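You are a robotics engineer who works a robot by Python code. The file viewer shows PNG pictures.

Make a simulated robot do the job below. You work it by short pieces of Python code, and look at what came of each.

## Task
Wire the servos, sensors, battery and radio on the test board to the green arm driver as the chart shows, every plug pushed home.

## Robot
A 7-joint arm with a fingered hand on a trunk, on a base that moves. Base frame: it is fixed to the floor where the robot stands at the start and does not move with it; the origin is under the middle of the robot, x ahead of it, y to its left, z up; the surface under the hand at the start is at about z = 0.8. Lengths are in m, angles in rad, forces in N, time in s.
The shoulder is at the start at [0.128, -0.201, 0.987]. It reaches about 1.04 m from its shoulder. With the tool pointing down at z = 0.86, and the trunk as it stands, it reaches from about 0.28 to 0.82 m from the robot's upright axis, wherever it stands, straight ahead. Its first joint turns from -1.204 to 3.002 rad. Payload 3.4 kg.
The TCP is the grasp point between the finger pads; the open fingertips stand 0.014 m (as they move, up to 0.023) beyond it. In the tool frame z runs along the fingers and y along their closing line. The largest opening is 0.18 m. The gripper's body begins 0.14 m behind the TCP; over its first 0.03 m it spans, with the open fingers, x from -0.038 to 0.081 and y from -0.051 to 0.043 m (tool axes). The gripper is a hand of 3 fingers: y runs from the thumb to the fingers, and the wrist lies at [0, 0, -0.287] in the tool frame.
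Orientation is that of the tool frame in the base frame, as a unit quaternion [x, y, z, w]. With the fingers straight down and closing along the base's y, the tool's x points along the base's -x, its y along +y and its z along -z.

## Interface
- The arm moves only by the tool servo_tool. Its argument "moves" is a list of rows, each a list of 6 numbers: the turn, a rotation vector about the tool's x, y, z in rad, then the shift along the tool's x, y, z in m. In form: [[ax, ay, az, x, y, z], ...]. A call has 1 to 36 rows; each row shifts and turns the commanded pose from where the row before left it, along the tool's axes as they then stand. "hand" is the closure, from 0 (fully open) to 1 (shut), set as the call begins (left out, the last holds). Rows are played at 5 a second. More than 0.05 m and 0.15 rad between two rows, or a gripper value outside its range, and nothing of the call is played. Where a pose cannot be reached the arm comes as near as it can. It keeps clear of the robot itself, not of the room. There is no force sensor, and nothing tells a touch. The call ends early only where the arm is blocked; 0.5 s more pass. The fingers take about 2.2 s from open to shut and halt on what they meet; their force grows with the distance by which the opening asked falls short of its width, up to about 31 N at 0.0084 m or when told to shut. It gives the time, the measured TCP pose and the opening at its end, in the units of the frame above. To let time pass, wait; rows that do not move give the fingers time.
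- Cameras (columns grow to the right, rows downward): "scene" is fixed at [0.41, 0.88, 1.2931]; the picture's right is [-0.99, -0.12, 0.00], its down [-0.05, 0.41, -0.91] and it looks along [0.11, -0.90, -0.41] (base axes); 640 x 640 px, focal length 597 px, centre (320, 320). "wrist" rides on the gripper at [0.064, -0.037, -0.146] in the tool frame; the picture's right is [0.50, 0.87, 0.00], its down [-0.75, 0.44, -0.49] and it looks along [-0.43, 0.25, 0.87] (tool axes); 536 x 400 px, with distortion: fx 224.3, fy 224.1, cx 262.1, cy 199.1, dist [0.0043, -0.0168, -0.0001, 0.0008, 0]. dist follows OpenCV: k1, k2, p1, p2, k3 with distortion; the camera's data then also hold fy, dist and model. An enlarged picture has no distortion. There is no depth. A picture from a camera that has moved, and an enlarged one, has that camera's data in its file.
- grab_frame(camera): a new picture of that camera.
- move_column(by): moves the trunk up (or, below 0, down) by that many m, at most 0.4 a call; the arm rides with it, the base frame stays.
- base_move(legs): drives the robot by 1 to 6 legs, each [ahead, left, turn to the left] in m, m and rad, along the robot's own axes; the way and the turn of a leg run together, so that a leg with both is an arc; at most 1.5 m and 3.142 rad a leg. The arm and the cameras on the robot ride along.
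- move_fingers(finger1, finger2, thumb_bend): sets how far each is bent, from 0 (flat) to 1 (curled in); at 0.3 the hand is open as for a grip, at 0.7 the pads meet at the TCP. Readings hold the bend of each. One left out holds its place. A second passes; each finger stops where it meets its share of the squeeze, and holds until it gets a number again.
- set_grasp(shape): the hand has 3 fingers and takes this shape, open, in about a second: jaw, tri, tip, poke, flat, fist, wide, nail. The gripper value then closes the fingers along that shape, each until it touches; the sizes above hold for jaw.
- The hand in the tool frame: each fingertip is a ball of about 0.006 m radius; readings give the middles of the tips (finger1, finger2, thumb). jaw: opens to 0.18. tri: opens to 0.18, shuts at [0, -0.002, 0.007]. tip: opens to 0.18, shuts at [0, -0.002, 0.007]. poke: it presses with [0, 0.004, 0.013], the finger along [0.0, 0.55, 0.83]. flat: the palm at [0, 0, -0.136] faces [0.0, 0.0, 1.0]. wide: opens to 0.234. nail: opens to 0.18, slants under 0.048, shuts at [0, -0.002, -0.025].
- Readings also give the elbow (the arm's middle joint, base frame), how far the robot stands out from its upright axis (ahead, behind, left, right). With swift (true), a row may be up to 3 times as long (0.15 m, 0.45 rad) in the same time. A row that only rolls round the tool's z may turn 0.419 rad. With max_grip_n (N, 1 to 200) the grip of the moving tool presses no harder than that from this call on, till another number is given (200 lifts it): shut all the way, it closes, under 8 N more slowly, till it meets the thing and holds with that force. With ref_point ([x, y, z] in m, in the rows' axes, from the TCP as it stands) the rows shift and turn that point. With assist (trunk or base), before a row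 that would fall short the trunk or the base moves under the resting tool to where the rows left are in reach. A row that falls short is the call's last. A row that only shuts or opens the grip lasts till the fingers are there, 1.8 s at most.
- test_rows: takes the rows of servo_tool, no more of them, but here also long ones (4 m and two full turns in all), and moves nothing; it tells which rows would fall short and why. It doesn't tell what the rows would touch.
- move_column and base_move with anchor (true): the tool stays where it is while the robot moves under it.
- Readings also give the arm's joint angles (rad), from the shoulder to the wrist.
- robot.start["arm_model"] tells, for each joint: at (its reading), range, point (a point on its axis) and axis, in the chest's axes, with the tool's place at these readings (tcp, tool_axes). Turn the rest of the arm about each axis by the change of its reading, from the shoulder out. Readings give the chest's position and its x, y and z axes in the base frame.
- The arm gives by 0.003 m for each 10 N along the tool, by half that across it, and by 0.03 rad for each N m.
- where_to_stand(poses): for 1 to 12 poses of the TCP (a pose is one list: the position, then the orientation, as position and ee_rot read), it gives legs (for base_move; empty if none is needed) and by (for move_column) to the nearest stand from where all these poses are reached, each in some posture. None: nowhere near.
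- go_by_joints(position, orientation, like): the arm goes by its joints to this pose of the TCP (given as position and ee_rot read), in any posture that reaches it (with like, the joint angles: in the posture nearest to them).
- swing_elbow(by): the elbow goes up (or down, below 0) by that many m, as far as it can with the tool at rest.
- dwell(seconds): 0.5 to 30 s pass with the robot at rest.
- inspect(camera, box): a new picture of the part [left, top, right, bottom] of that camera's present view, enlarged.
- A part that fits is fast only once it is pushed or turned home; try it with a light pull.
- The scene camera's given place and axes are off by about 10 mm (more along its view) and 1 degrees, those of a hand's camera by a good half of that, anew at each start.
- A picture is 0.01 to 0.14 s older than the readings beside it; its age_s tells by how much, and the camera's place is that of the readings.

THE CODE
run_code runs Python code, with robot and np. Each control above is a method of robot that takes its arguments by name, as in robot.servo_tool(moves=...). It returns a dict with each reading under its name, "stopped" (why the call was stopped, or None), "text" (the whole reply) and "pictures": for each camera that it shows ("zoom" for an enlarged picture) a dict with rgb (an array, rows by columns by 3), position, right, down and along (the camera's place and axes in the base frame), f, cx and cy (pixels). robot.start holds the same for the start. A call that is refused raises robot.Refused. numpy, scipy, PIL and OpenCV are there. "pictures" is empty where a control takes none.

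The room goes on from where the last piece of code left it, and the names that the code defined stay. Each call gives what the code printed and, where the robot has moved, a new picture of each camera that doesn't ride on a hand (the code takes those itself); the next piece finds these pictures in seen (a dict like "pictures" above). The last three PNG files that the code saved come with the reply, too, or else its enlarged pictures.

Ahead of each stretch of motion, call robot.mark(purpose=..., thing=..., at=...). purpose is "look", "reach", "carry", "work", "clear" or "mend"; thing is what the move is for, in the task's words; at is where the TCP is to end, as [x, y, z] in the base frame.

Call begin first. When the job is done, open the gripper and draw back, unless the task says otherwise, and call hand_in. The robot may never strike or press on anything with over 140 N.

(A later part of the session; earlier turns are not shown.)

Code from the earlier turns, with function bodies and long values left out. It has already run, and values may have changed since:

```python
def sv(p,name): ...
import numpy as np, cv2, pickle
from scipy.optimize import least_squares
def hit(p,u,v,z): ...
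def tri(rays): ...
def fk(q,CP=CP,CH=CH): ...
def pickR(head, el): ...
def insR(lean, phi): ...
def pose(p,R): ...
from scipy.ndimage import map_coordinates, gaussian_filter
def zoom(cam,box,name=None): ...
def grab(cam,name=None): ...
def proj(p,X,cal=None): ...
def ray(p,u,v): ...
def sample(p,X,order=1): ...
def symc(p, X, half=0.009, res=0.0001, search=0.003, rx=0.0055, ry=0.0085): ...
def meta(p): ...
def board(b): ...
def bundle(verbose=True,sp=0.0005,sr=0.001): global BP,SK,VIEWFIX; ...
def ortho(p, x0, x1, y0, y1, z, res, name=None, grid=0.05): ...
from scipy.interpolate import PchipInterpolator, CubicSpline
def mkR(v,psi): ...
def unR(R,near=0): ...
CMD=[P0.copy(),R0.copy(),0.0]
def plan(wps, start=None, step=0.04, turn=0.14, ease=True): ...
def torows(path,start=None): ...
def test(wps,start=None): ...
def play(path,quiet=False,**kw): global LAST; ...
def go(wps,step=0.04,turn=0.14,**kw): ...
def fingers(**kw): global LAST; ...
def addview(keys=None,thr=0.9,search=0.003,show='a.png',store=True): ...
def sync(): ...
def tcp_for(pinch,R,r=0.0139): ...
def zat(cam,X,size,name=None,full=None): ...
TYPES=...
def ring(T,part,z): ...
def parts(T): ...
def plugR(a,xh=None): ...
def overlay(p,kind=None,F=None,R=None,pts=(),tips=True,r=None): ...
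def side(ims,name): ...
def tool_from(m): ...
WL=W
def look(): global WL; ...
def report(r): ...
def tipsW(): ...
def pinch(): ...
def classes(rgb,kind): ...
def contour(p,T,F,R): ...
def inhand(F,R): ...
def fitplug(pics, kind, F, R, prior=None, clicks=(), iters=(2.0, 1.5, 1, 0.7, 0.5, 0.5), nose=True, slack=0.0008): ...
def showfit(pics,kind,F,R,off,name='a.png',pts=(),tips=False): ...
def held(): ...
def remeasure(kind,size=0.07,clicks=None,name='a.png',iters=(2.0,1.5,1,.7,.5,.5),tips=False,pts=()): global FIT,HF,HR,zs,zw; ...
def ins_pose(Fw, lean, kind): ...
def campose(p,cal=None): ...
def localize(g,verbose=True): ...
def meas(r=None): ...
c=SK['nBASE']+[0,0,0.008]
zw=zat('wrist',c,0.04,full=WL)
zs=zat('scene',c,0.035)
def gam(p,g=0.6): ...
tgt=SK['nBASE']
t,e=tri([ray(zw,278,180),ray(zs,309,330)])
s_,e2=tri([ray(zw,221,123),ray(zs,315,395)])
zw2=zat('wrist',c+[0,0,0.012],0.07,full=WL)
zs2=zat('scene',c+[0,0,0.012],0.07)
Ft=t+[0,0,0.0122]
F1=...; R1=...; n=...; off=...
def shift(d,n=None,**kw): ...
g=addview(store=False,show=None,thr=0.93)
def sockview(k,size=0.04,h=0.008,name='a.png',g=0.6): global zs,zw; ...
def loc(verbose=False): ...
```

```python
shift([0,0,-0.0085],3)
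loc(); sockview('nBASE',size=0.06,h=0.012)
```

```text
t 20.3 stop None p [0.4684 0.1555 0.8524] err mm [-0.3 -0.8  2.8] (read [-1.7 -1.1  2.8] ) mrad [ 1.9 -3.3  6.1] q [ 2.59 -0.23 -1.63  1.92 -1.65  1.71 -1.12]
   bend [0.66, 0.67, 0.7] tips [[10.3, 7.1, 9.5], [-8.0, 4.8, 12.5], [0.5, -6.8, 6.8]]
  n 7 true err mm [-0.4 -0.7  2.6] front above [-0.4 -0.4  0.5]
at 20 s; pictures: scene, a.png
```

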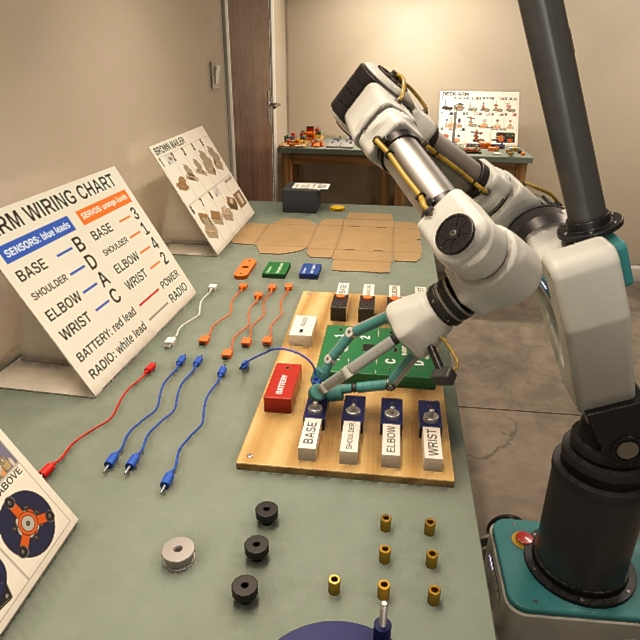

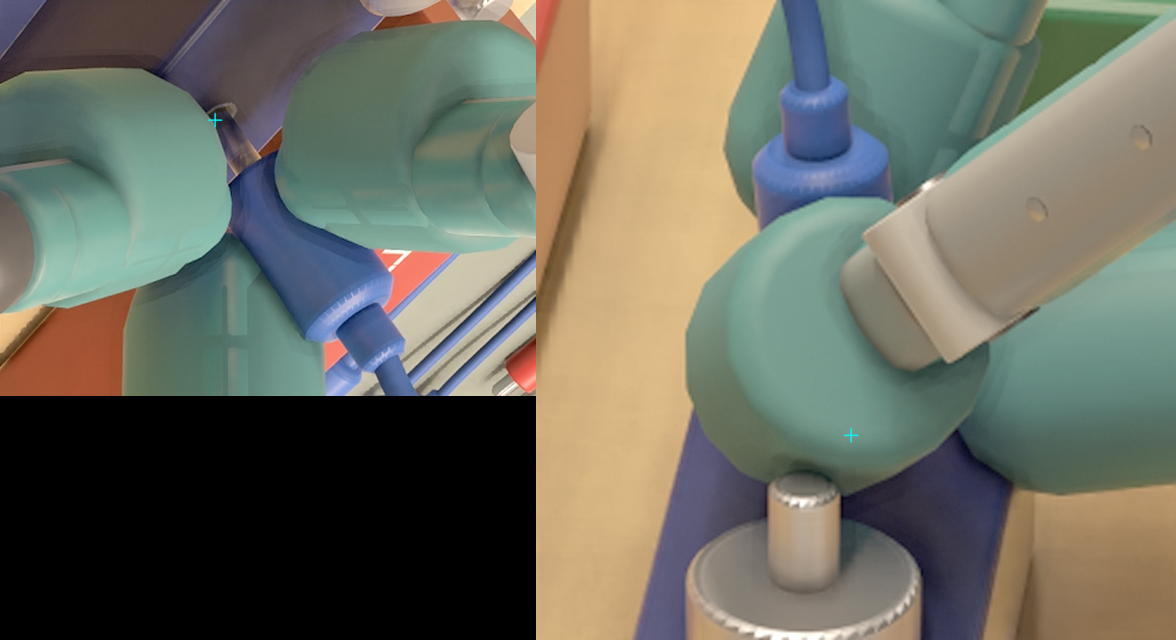

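```python
zw2,zs2=zw,zs
z3w=zat('wrist',tgt+[0,0,0.004],0.02,full=WL)
print(tri([ray(zw2,384,354),ray(zs2,815-536,88)]),tgt)
F1,R1,off,n=fitplug([zw2,zs2],'blue',tgt+[0,0,0.009],plugR([0,0,-1],[0,1,0]),clicks=[(zw2,[0,0,-0.0255],(384,354)),(zs2,[0,0,-0.0255],(815-536,90)),(zw2,[0,0,0.007],(228,124))],iters=(1,.7,.5,.5),slack=0.0002); print((F1-tgt)*1e3,R1[:,2],off,n,(F1+0.014*R1[:,2]-tgt)*1e3); inhand(F1,R1)
side([overlay(gam(zw2),'blue',F1,R1,tips=True),overlay(gam(zs2),'blue',F1,R1,tips=True)],'a.png')
sv(gam(z3w,0.5),'b.png')
```

```text
(array([0.4848, 0.1559, 0.8665]), [np.float64(0.0002782767211081253), np.float64(0.0002782767211079677)]) [0.4813 0.1571 0.8324]
[0.5064 0.46   8.6769] [-0.119   0.0751 -0.99  ] [-0.     -0.0001  0.0001] [51, 8] [-1.1603  1.5118 -5.1836]
F tool [ 4.1  2.  17. ] phi 52.3 skew 15.2 pinch in plug [-1.  -2.4 -7.3] x axis [ 0.964  0.188 -0.187]
at 20 s; pictures: a.png, b.png
```

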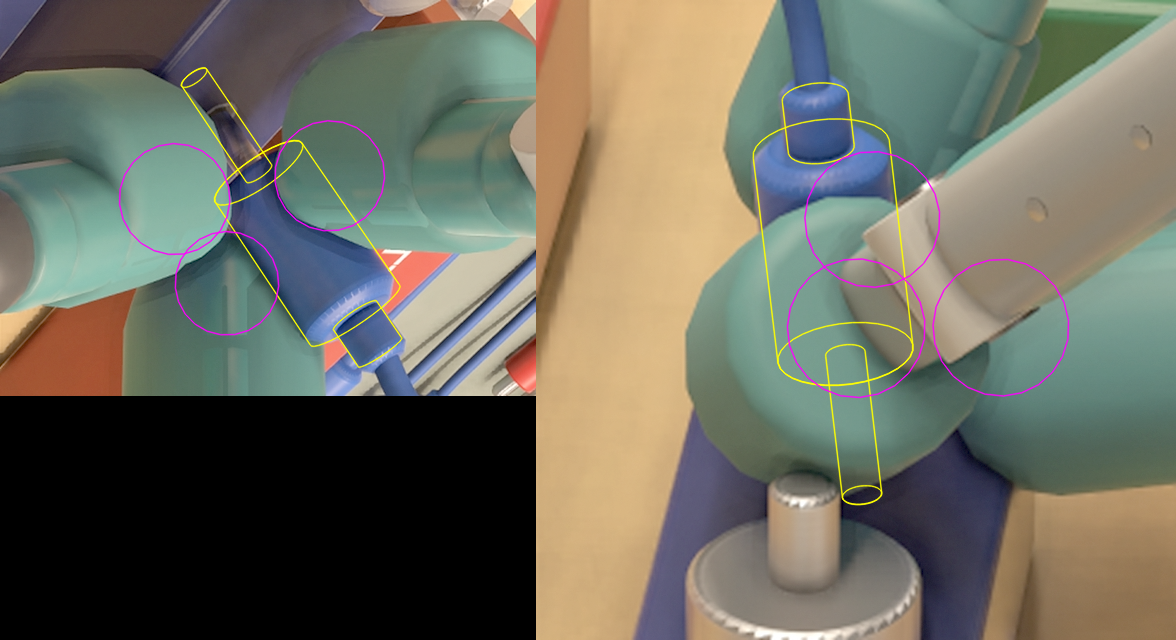

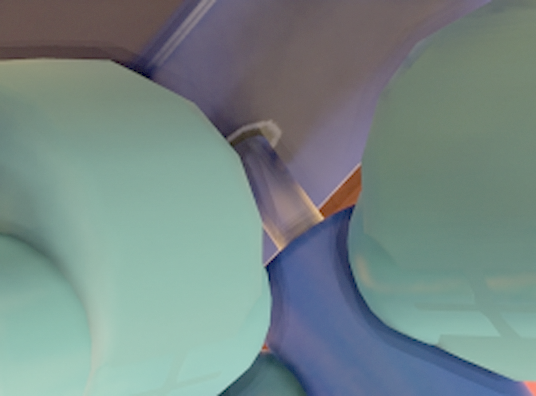

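```python
HF,HR=inhand(F1,R1)
print('tips above socket',np.round((tipsW()-tgt)*1e3,1))
shift([-0.0018,0.0013,0.0015],2)
loc()
def standing(k,kind,F,R,size=0.06,name='a.png',iters=(1.5,1,.7,.5,.5)):
    global zw,zs
    c=SK[k]+[0,0,0.016]; zw=zat('wrist',c,size*1.15,full=WL); zs=zat('scene',c,size*0.9)
    def pr(F,R):
        m=F+R[:,2]*(SK[k][2]-F[2])/R[2,2]; return (m-SK[k])[:2]/0.0003
    F1,R1,off,n=fitplug([zw,zs],kind,F,R,prior=pr,iters=iters,slack=0.0002,nose=False)
    print('front',np.round((F1-SK[k])*1e3,1),'top leans deg',np.round(-np.degrees(R1[:2,2]),1),n)
    side([overlay(gam(zw),kind,F1,R1,tips=False),overlay(gam(zs),kind,F1,R1,tips=False)],name); return F1,R1
F1,R1=standing('nBASE','blue',tgt+[0,0,0.0087],plugR([-0.06,0.03,-1],[0,1,0])); inhand(F1,R1);
```

```text
F tool [ 4.1  2.  17. ] phi 52.3 skew 15.2 pinch in plug [-1.  -2.4 -7.3] x axis [ 0.964  0.188 -0.187]
tips above socket [[ -1.2   8.2  16.2]
 [ -0.8 -10.4  16. ]
 [-13.   -2.9  10.2]]
t 21.0 stop None p [0.4672 0.1576 0.853 ] err mm [ 0.2 -0.   1.9] (read [-0.6 -2.5  0.3] ) mrad [ 1.8 -0.8  8.2] q [ 2.59 -0.23 -1.63  1.92 -1.64  1.72 -1.12]
   bend [0.66, 0.67, 0.7] tips [[10.3, 7.1, 9.5], [-8.0, 4.8, 12.5], [0.5, -6.8, 6.8]]
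  n 5 true err mm [ 0.2 -0.   1.9] front above [-0.7  2.4  9.5]
front [0.2 0.2 8. ] top leans deg [1.8 1.3] [22, 9]
F tool [ 2.2  1.4 18.9] phi 47.0 skew 9.7 pinch in plug [ 0.5 -2.6 -8.8] x axis [ 0.986  0.117 -0.122]
at 21 s; pictures: scene, a.png
```

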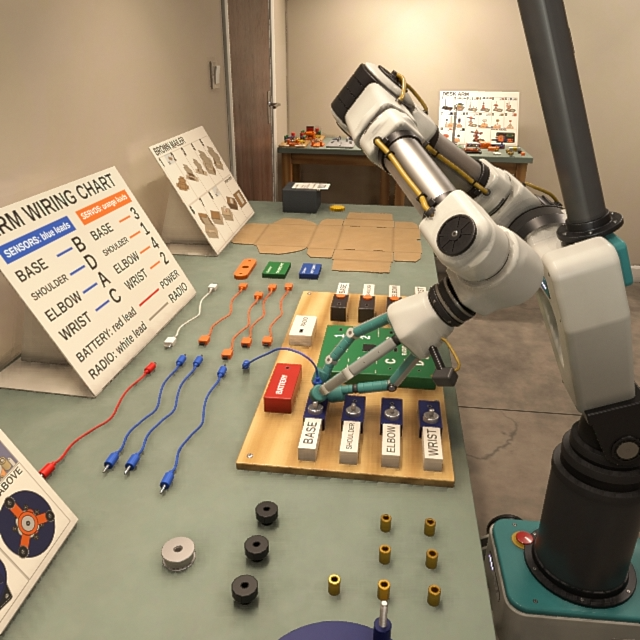

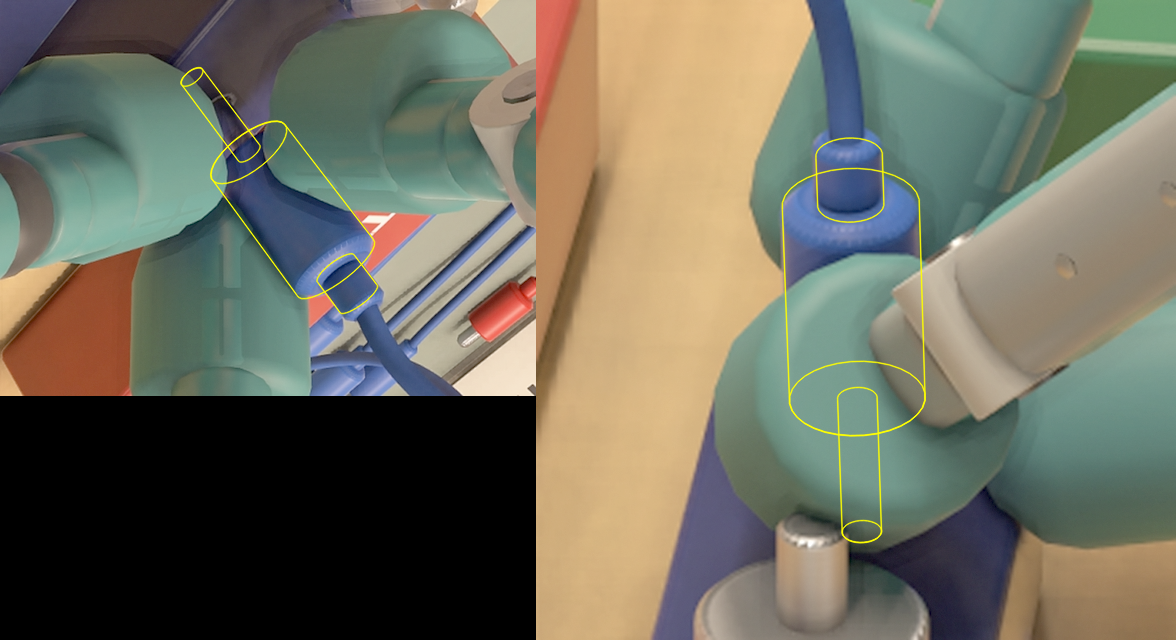

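```python
def ring(T,part,z):
    w,t=(T['w'],T['t']) if part=='b' else (T['nw'],T['nt']) if part=='n' else (0.0058,0.0058)
    if T['round'] or part=='c':
        a=np.linspace(0,2*np.pi,32,endpoint=False); return np.c_[w/2*np.cos(a),t/2*np.sin(a),np.full(32,z)]
    return np.array([[w/2,t/2,z],[-w/2,t/2,z],[-w/2,-t/2,z],[w/2,-t/2,z]])
def parts(T): return {'b':(ring(T,'b',0),ring(T,'b',-T['L']+0.0004)),'n':(ring(T,'n',0),ring(T,'n',T['nl'])),'c':(ring(T,'c',-T['L']),ring(T,'c',-T['L']-0.0055))}
HF,HR=inhand(F1,R1)
shift([-0.0005,-0.0003,-0.0035],2)
loc()
F1,R1=standing('nBASE','blue',tgt+[0,0,0.0067],plugR([-0.0,0.0,-1],[0,1,0]),iters=(2.5,2,1.5,1,.7,.5)); inhand(F1,R1);
```

```text
F tool [ 2.2  1.4 18.9] phi 47.0 skew 9.7 pinch in plug [ 0.5 -2.6 -8.8] x axis [ 0.986  0.117 -0.122]
t 22.1 stop None p [0.4675 0.157  0.8495] err mm [ 1.  -0.3  1.9] (read [ 0.2 -0.2  0.9] ) mrad [ 3.2 -2.   5.1] q [ 2.59 -0.24 -1.64  1.92 -1.65  1.71 -1.11]
   bend [0.67, 0.68, 0.7] tips [[10.3, 7.1, 9.5], [-8.3, 4.9, 13.4], [0.5, -6.8, 6.8]]
  n 6 true err mm [-0.1 -0.7  1.2] front above [-0.7 -0.8  3.9]
front [0.5 0.1 7.5] top leans deg [4.7 1. ] [28, 16]
F tool [ 2.3  4.8 17.1] phi 49.9 skew 10.0 pinch in plug [-0.4 -3.6 -4.7] x axis [ 0.985  0.121 -0.126]
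at 22 s; pictures: scene, a.png
```

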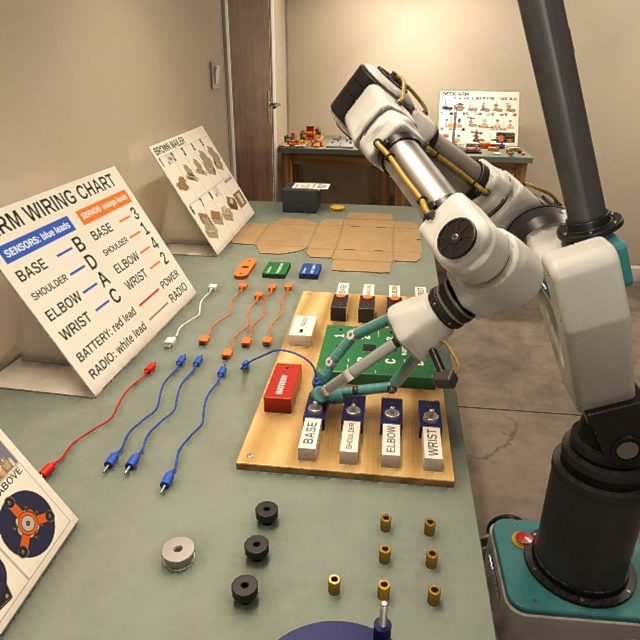

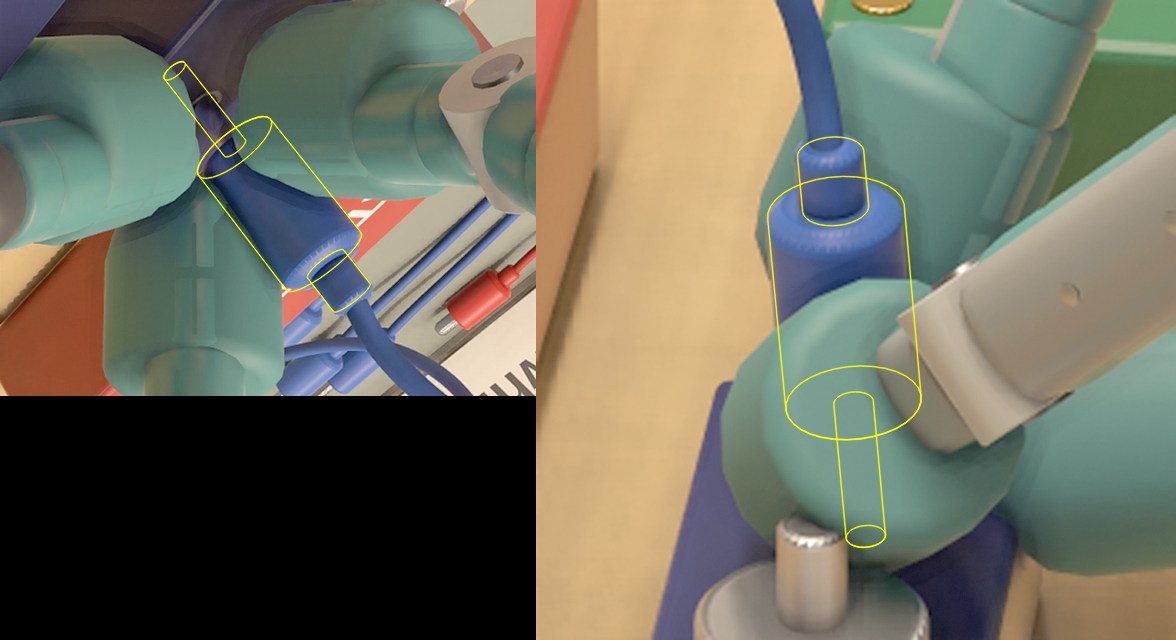

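```python
robot.mark(purpose='work',thing='press blue plug home in BASE sensor',at=(tgt+[0,0,0.032]).tolist())
fingers(finger1=0.655,finger2=0.655)
sync()
shift([-0.001,0,0.009],1,quiet=True)
sh=0.0075+0.020
Rm=insR(180,22); Rv=insR(180,0)
go([(tgt+[0,0,sh+0.006]-Rm@np.array([0,0.003,0.007]),Rm),(tgt+[0.0005,0,sh+0.0075+0.007],Rv)],hand=0.89)
loc()
F1,R1=standing('nBASE','blue',tgt+[0,0,0.0075],plugR([-0.0,0.0,-1],[0,1,0]),iters=(2.5,2,1.5,1,.7,.5)); print(np.round((tipsW()-tgt)*1e3,1))
```

```text
t 23.5 stop None p [0.4673 0.1562 0.8493] err mm [ 0.8 -1.1  1.7] (read [ 0.7 -0.3  0.7] ) mrad [ 0.4 -0.9  5. ] q [ 2.59 -0.24 -1.64  1.92 -1.65  1.71 -1.11]
   bend [0.65, 0.65, 0.7] tips [[15.4, 8.6, 8.6], [-13.1, 7.7, 8.1], [0.1, -6.9, 7.4]]
t 26.1 stop None p [0.4817 0.1562 0.873 ] err mm [-0.1 -0.9 -1.4] (read [-0.9 -0.3 -0.4] ) mrad [ 2.  -3.7  0.5] q [ 2.29  0.07 -1.5   1.56 -1.23  1.67 -1.62]
   bend [0.66, 0.66, 0.66] tips [[13.8, 8.1, 6.8], [-14.0, 8.3, 7.3], [-1.0, -16.0, 6.8]]
  n 10 true err mm [-1.5 -0.6 -1.5] front above [ 0.6  1.7 21.6]
front [ 0.9 -0.   7.5] top leans deg [2.8 0.2] [42, 60]
[[  7.2  13.3  33.8]
 [  7.4 -14.5  33.2]
 [-16.9  -1.6  33.6]]
at 26 s; pictures: scene, a.png
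```

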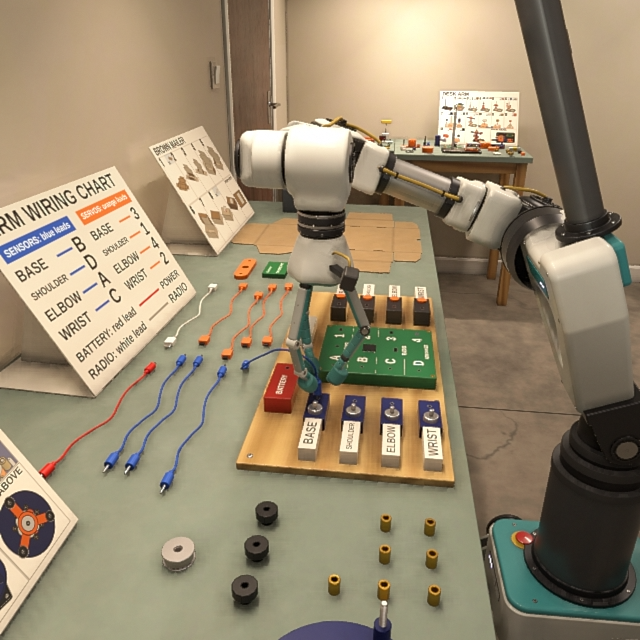

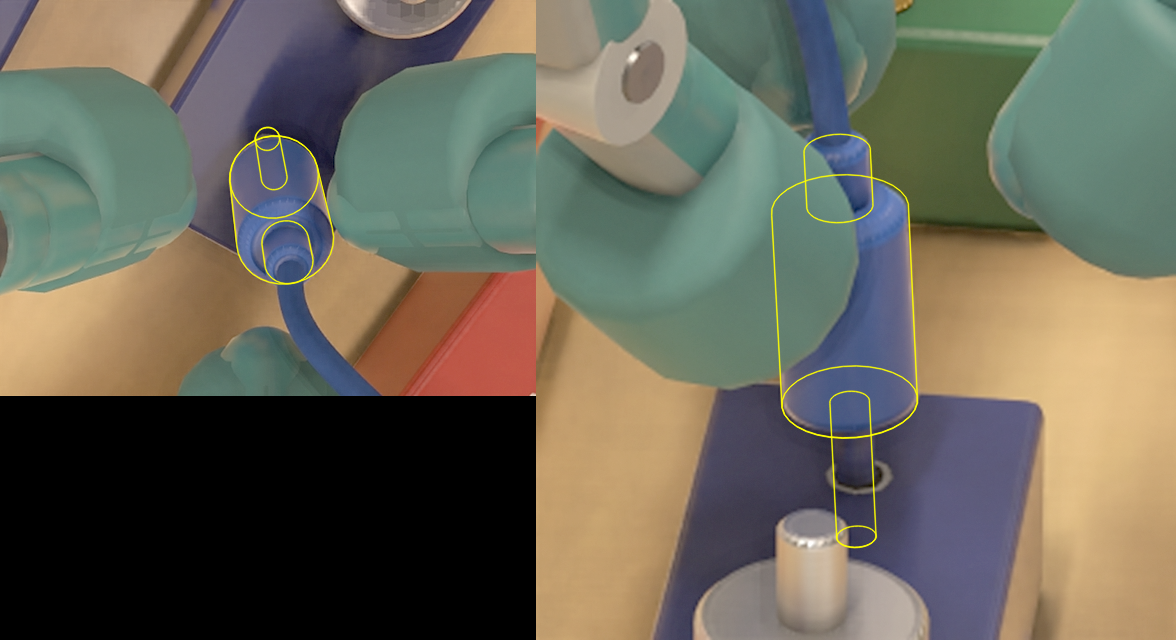

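```python
sync()
c0=CMD[0].copy(); d=np.array([0.0012,0.0007,0])
play([(c0+d,CMD[1],CMD[2]),(c0+d,CMD[1],CMD[2])]+[(c0+d+[0,0,-z],CMD[1],CMD[2]) for z in (0.002,0.004,0.006)],hand=0.972)
loc(); print(np.round((tipsW()-tgt)*1e3,1))
F1,R1=standing('nBASE','blue',tgt+[0,0,0.004],plugR([-0.0,0.0,-1],[0,1,0]),iters=(3,2.5,2,1.5,1,.7,.5))
```

```text
t 27.7 stop None p [0.4825 0.1561 0.8686] err mm [ 0.9 -1.1  1.8] (read [1.6 0.5 2.7] ) mrad [-3.1  2.3 -2.8] q [ 2.28  0.07 -1.5   1.56 -1.24  1.66 -1.63]
   bend [0.69, 0.7, 0.69] tips [[7.5, 3.4, 6.4], [-5.0, 2.7, 5.8], [0.5, -5.7, 5.0]]
  n 12 true err mm [0.4 0.3 2.5] front above [ 2.1  2.7 18.1]
[[ 4.1  7.9 30.6]
 [ 3.4 -4.6 31.1]
 [-5.   0.9 31.9]]
front [0.5 0.1 6.2] top leans deg [2.7 0.6] [0, 44]
at 28 s; pictures: scene, a.png
```

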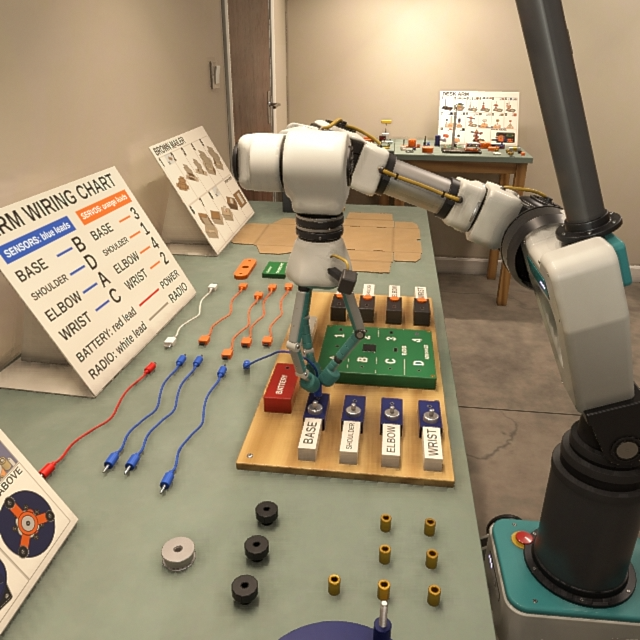

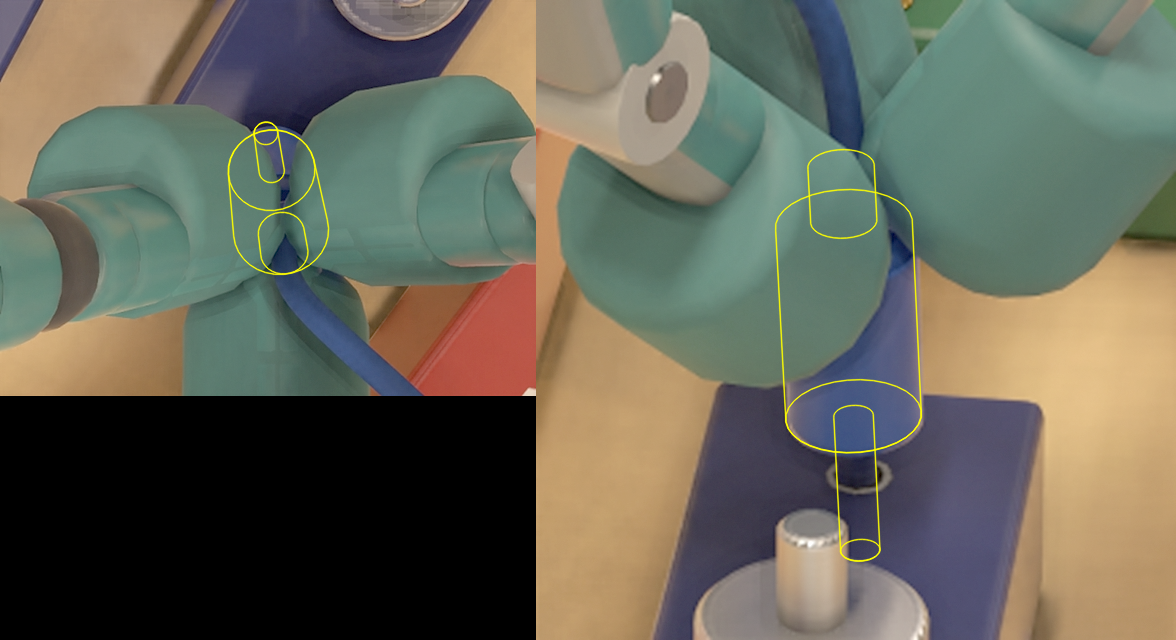

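```python
shift([-0.0005,-0.0005,-0.0075],3)
loc(); print(np.round((tipsW()-tgt)*1e3,1))
F1,R1=standing('nBASE','blue',tgt+[0,0,0.001],plugR([-0.0,0.0,-1],[0,1,0]),iters=(3,2.5,2,1.5,1,.7,.5))
```

```text
t 28.9 stop None p [0.4819 0.1567 0.8637] err mm [ 0.9 -0.1  4.4] (read [ 1.1 -0.4  3.5] ) mrad [-2.4  0.6 -1.1] q [ 2.28  0.07 -1.51  1.57 -1.25  1.66 -1.62]
   bend [0.7, 0.7, 0.68] tips [[7.5, 3.4, 6.4], [-5.0, 2.7, 5.8], [0.5, -5.7, 5.0]]
  n 11 true err mm [0.5 0.2 3.4] front above [ 1.7  2.1 11.6]
[[ 3.6  7.4 24.1]
 [ 3.  -5.2 24.6]
 [-5.5  0.3 25.4]]
front [ 0.1  0.1 -0.8] top leans deg [ 2.9 -5.4] [32]
at 29 s; pictures: scene, a.png
```

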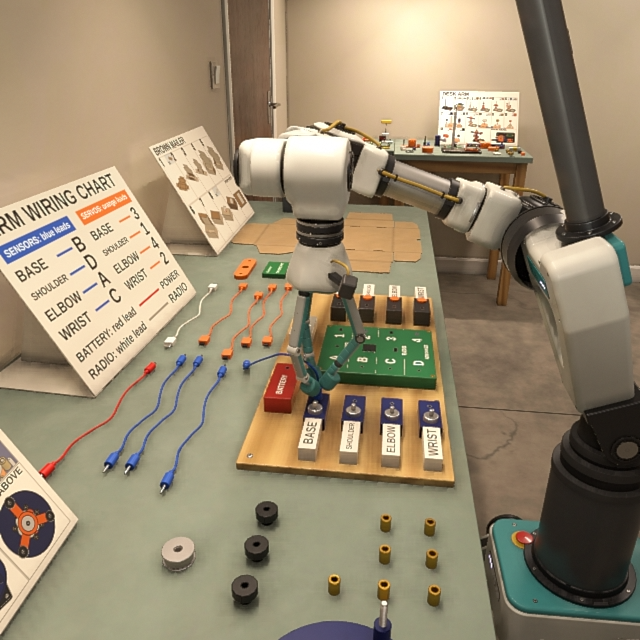

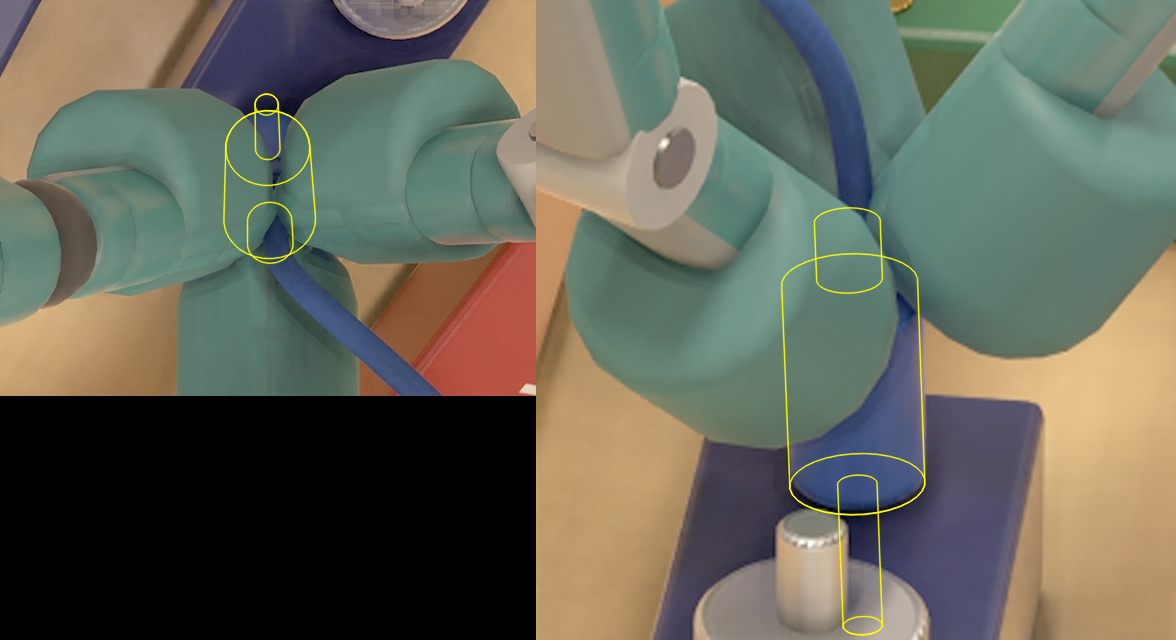

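```python
shift([0,0,-0.0025],1)
loc(); print(np.round((tipsW()-tgt)*1e3,1))
F1,R1=standing('nBASE','blue',tgt+[0,0,0.000],plugR([-0.0,0.0,-1],[0,1,0]),iters=(1,.7,.5),name='b.png')
robot.mark(purpose='clear',thing='blue plug in BASE sensor',at=(tgt+[-0.02,0,0.12]).tolist())
c0=CMD[0].copy()
play([(c0+[0,0,0.008],CMD[1],CMD[2])],quiet=True)
go([(c0+[-0.004,0,0.04],CMD[1]),(c0+[-0.01,0,0.10],CMD[1])],hand=0.845,step=0.025)
loc()
F1,R1=standing('nBASE','blue',tgt+[0,0,0.000],plugR([-0.0,0.0,-1],[0,1,0]),iters=(1,.7,.5))
zs=zoom('scene',[200,310,360,430],'c.png')
```

```text
t 29.4 stop None p [0.4809 0.156  0.8612] err mm [-0.1 -0.8  4.3] (read [1.1 1.2 5. ] ) mrad [-2.   1.2 -2.2] q [ 2.27  0.07 -1.51  1.57 -1.25  1.65 -1.62]
   bend [0.7, 0.7, 0.68] tips [[7.5, 3.4, 6.4], [-5.2, 3.5, 4.5], [0.5, -5.7, 5.0]]
  n 12 true err mm [0.3 0.1 5.3] front above [ 1.5  2.  11. ]
[[ 3.5  7.3 23.4]
 [ 3.6 -5.4 25.3]
 [-5.6  0.3 24.8]]
front [ 0.2  0.1 -0.8] top leans deg [ 2.4 -4.3] [32]
t 31.7 stop None p [0.4719 0.1582 0.9569] err mm [0.9 1.4 0. ] (read [2.  0.9 0.7] ) mrad [-1.9  3.5 -2.2] q [ 2.39  0.05 -1.41  1.45 -1.15  1.78 -1.66]
   bend [0.64, 0.64, 0.63] tips [[17.2, 9.5, 7.2], [-17.4, 10.1, 6.9], [0.0, -21.4, 6.8]]
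  n 9 true err mm [ 0.6  1.4 -0.8] front above [ -8.2   3.2 104.8]
front [-0.1 -0.1  0. ] top leans deg [-0.5  9. ] [77]
at 32 s; pictures: scene, b.png, a.png, c.png
```

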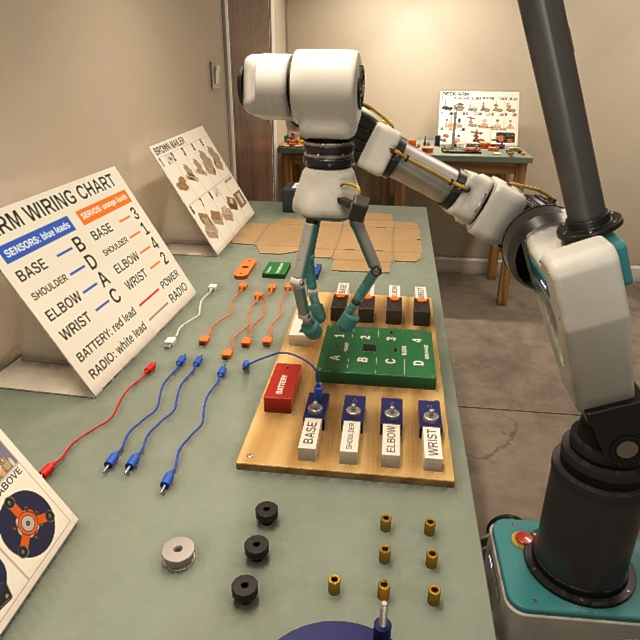

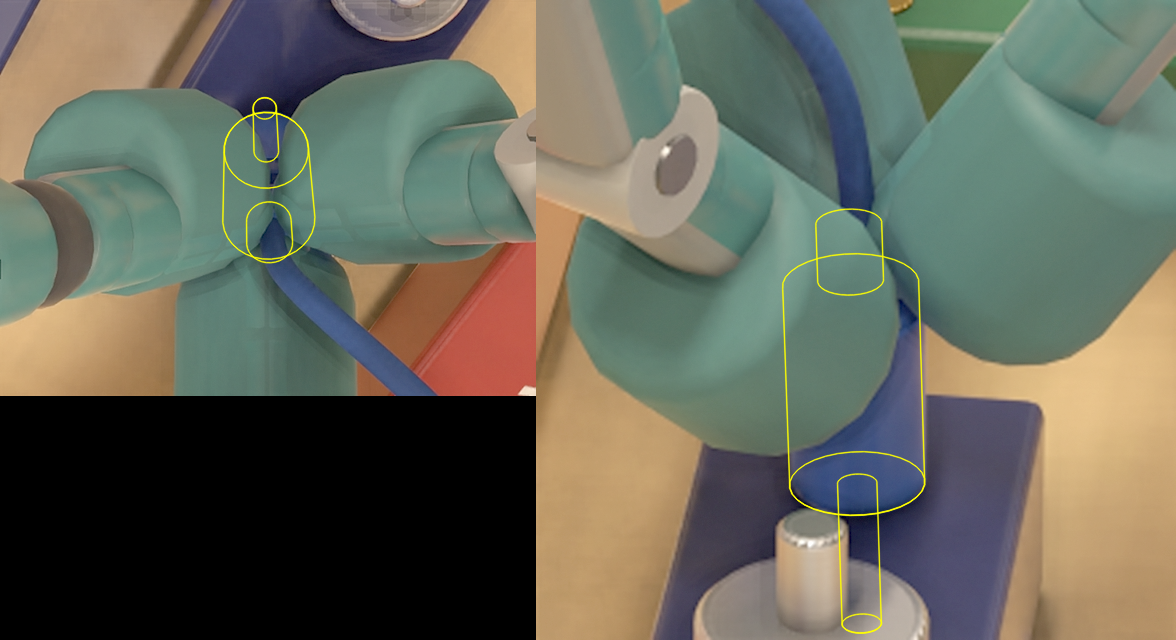

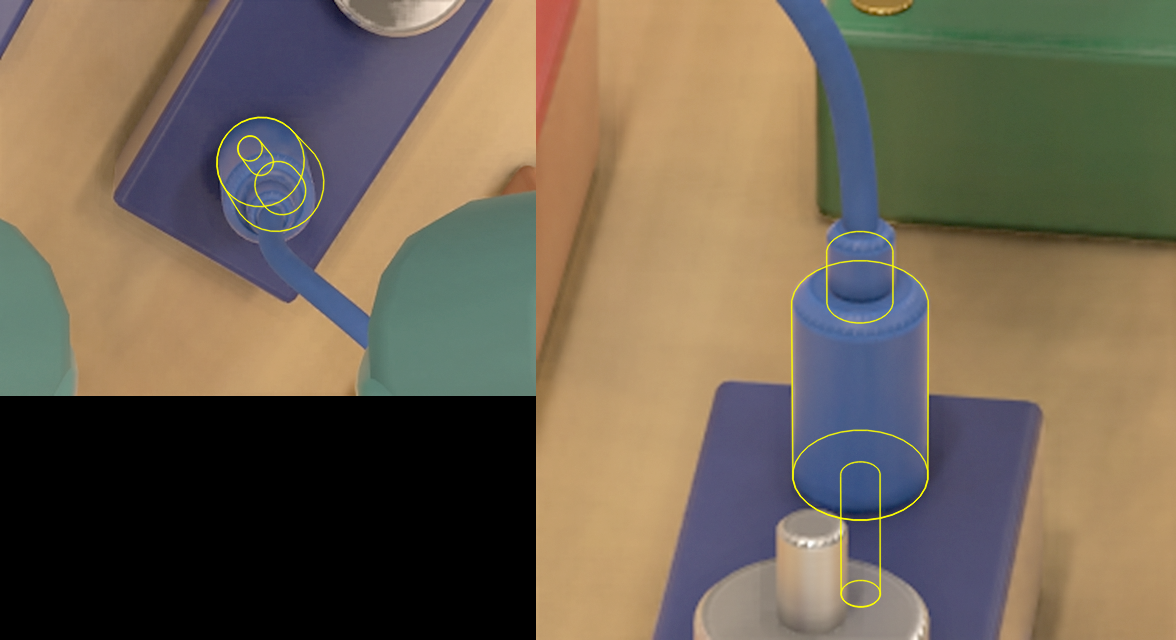

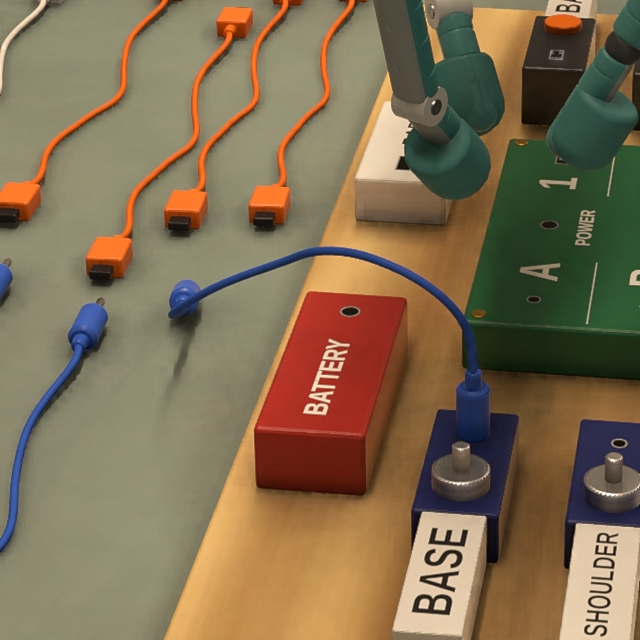

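```python
T0=hit(zs,185,297,0.812); print(T0)
sv(WL,'a.png')
zw=zat('wrist',T0,0.12,'b.png',full=WL); zs=zat('scene',T0,0.08,'c.png')
```

```text
[0.6118 0.0348 0.812 ]
at 32 s; pictures: a.png, b.png, c.png
```

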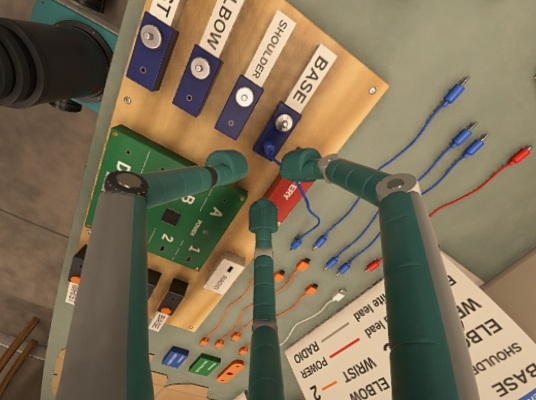

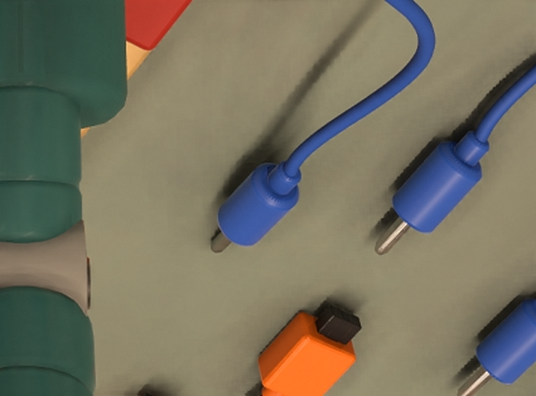

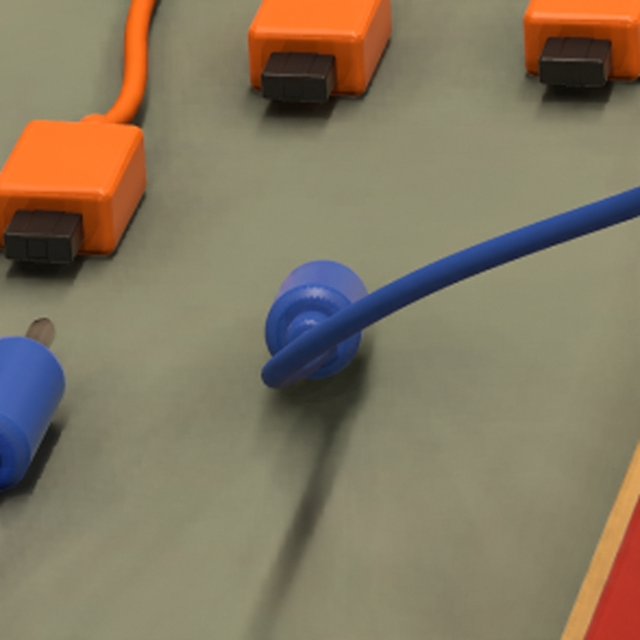

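```python
def fitclick(kind,pics,tips_,boots,iters=(1.5,1,.7,.5,.5),name='a.png',slack=0.0004,xh=None):
    T=TYPES[kind]; Lt=[0,0,T['nl']-(0.0015 if T['round'] else 0)]; Lb=[0,0,-T['L']-0.0055]
    cl=[(p,Lt,uv) for p,uv in zip(pics,tips_) if uv]+[(p,Lb,uv) for p,uv in zip(pics,boots) if uv]
    B,e=tri([ray(p,*uv) for p,uv in zip(pics,boots) if uv]); ln=Lt[2]-Lb[2]
    rs=[ray(p,*uv) for p,uv in zip(pics,tips_) if uv]
    if len(rs)>1: Tp,e2=tri(rs)
    else:
        o,d=rs[0]; m=(B-o)@d; h2=ln**2-np.linalg.norm(o+m*d-B)**2; Tp=o+(m+np.sqrt(max(h2,0)))*d
    a=(Tp-B)/np.linalg.norm(Tp-B)
    F,R,off,n=fitplug(pics,kind,B-a*Lb[2],plugR(a,xh),clicks=cl,iters=iters,slack=slack)
    a=R[:,2]; print('F',F,'head',round(np.degrees(np.arctan2(a[1],a[0])),1),'pitch down',round(np.degrees(-np.arcsin(a[2])),1),'x',R[:,0],'off',np.round(off*1e3,1),n)
    showfit(pics,kind,F,R,off,name); return F,R
TF,TR=fitclick('blue',[zw,zs],[(218,245),None],[(289,171),(308,335)])
def grip_pose(F,R,phi,back=0.0145,xh=None,r=0.0139,up=0.0):
    a=R[:,2]; x=np.cross(a,[0,0,1.]) if xh is None else np.array(xh); x=x-a*(x@a); x/=np.linalg.norm(x); u=np.cross(x,a)
    e=np.radians(phi); z=np.cos(e)*a-np.sin(e)*u; y=-(np.sin(e)*a+np.cos(e)*u); Rt=np.column_stack([np.cross(y,z),y,z])
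    return tcp_for(F-back*a+up*u,Rt,r),Rt
sync()
for phi in (30,40,45):
    p,R=grip_pose(TF,TR,phi)
    for near in (360,0):
        print(phi,near,np.round(R[:,2],2),test([(p+[0,0,0.06],R,near),(p,R)]))
```

```text
F [0.614  0.0213 0.8057] head -80.6 pitch down 20.2 x [0.9865 0.1636 0.0013] off [ 0.2 -0.1  0.2] [42, 59]
30 360 [ 0.11 -0.63 -0.77] (6, 'would fall short: row 4, 5, 6 (row 4: joint 6, 7 at its end (1 is at the shoulder); short by 0.028 m and 0.262 rad; another posture of the arm reaches the last pose; with assist the robot looks for a place from which the rows are in reach)')
30 0 [ 0.11 -0.63 -0.77] (13, 'every row is in reach')
40 360 [ 0.08 -0.49 -0.87] (6, 'would fall short: row 4, 5, 6 (row 4: joint 6, 7 at its end (1 is at the shoulder); short by 0.026 m and 0.244 rad; another posture of the arm reaches the last pose; with assist the robot looks for a place from which the rows are in reach)')
40 0 [ 0.08 -0.49 -0.87] (12, 'every row is in reach')
45 360 [ 0.07 -0.41 -0.91] (6, 'would fall short: row 4, 5, 6 (row 4: joint 6, 7 at its end (1 is at the shoulder); short by 0.025 m and 0.209 rad; another posture of the arm reaches the last pose; with assist the robot looks for a place from which the rows are in reach)')
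45 0 [ 0.07 -0.41 -0.91] (12, 'every row is in reach')
at 32 s; pictures: scene, a.png
```

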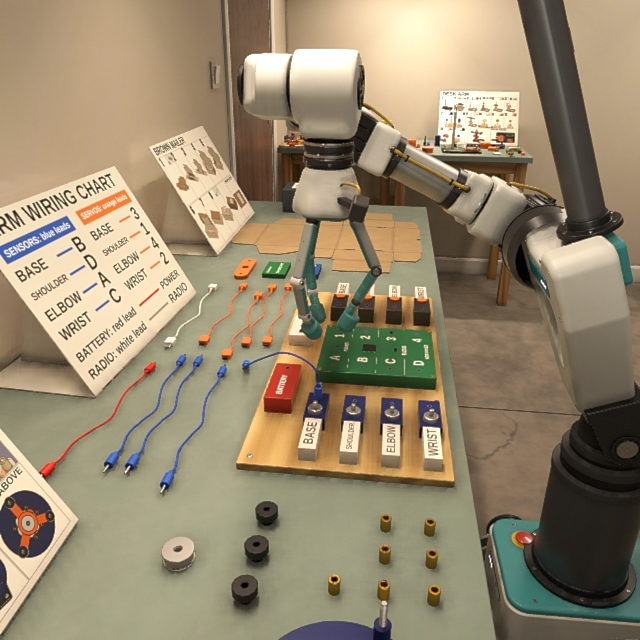

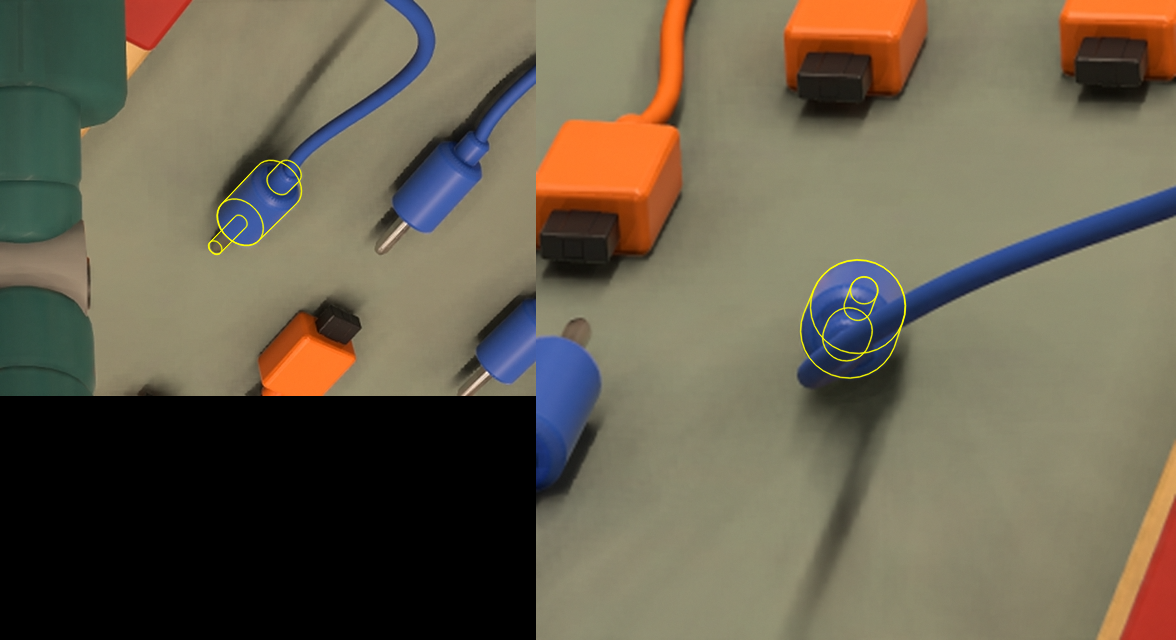

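```python
from scipy.ndimage import distance_transform_edt
FA=np.radians([30,150,270])
def finger_pts(r):
    return np.array([[r,0.007],[r+0.0237,-0.023],[0.060-(0.02-r)*0.65,-0.068],[0.033,-0.137]])
def hand_spheres(P,R,rs=(0.02,0.02,0.02)):
    C=[];Rad=[];Lb=[]
    for i,(a,r) in enumerate(zip(FA,rs)):
        J=finger_pts(r); J=np.c_[J[:,0]*np.cos(a),J[:,0]*np.sin(a),J[:,1]]
        for k in range(3):
            for t in np.linspace(0,1,7)[:-1]: C.append(J[k]+(J[k+1]-J[k])*t); Rad.append(0.0085 if (t==0 and k>0) else 0.0062 if k==0 else 0.0075); Lb.append(f'f{i}.{k}')
    for z,r in ((-0.16,0.044),(-0.19,0.038),(-0.23,0.036),(-0.29,0.06)): C.append([0,0,z]);Rad.append(r);Lb.append('body')
    C.append([0.066,-0.038,-0.158]);Rad.append(0.02);Lb.append('cam')
    return P+np.array(C)@R.T,np.array(Rad),Lb
def elastica(A,tA,B,tB,init=None,pics=(),kind=None,L=0.238,n=24,grav=0.0):
    # A,B: boot ends; tA,tB: directions in which the lead leaves them
    h=L/n; s=np.linspace(0,1,n+1)[:,None]
    if init is None:
        m=L*1.1; X=(2*s**3-3*s**2+1)*A+(s**3-2*s**2+s)*m*tA+(-2*s**3+3*s**2)*B-(s**3-s**2)*m*tB
    else:
        K=np.array([A,*init,B]); t=np.r_[0,np.cumsum(np.linalg.norm(np.diff(K,axis=0),axis=1))]
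        X=CubicSpline(t,K,bc_type=((1,tA),(1,-tB)))(s[:,0]*t[-1])
    DT=[]
    for p in pics:
        m=classes(p['rgb'],kind)[1]>0.5; w=int(p['f']/np.linalg.norm((A+B)/2-p['position'])*0.006)|1
        m&=~(cv2.morphologyEx(m.astype(np.uint8),cv2.MORPH_OPEN,np.ones((w,w),np.uint8))>0)
        DT.append(distance_transform_edt(~m))
    def full(x): return np.r_[[A],x.reshape(-1,3),[B]]
    def res(x,wi,c):
        X=full(x); d=np.diff(X,axis=0); l=np.linalg.norm(d,axis=1); T=np.r_[[tA],d/l[:,None],[-tB]]
        out=[(l-h)/h*(30 if not wi else 8),np.diff(T,axis=0).ravel(),np.minimum(X[:,2]-0.802,0)*500]
        for p,D in zip(pics,DT):
            uv=proj(p,X[1:-1])-0.5; e=map_coordinates(D,[uv[:,1],uv[:,0]],order=1,mode='nearest')/p['f']*np.linalg.norm(X[1:-1]-p['position'],axis=1)
            out.append(wi*np.sqrt(np.log1p((e/c)**2)))
        return np.concatenate(out)
    x=X[1:-1].ravel()
    for wi,c in ([(0,1)] if init is None or not pics else [])+([(0.5,0.012),(0.5,0.005),(0.3,0.002)] if pics else []):
        x=least_squares(res,x,args=(wi,c),x_scale=0.01,max_nfev=40).x
    return full(x)
def dense(X,k=4): return CubicSpline(np.arange(len(X)),X)(np.linspace(0,len(X)-1,(len(X)-1)*k+1))
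def drawon(p,curves=(),hand=None):
    im=p['rgb'].copy()
    for X in curves:
        for u,v in proj(p,X): cv2.circle(im,(int(u),int(v)),2,(255,255,0),-1)
    if hand is not None:
        o,Rc=campose(p)
        for c,r in zip(*hand[:2]):
            d=((c-o)@Rc)[2]
            if d>0.05: u,v=proj(p,c); cv2.circle(im,(int(u),int(v)),int(p['f']*r/d),(255,0,255),1)
    return im
UP=np.array([0,0,1.])
def boot(F,R): return F-0.0255*R[:,2],-R[:,2]
zs=zoom('scene',[200,190,420,430]); zw=zoom('wrist',[200,110,400,270])
CB=elastica(SK['nBASE']+0.0255*UP,UP,*boot(TF,TR),pics=[zw,zs],kind='blue'); print(np.linalg.norm(np.diff(CB,axis=0),axis=1).sum(),CB[::3])
side([drawon(zw,[CB]),drawon(zs,[CB],hand_spheres(*meas()))],'a.png')
```

```text
0.23780022589097877 [[0.4813 0.1571 0.8579]
 [0.4912 0.1574 0.8855]
 [0.5164 0.1527 0.8987]
 [0.5407 0.1378 0.892 ]
 [0.5615 0.1232 0.8767]
 [0.5832 0.1107 0.8608]
 [0.601  0.0943 0.8437]
 [0.6082 0.0725 0.825 ]
 [0.6101 0.0449 0.8145]]
at 32 s; pictures: a.png
```

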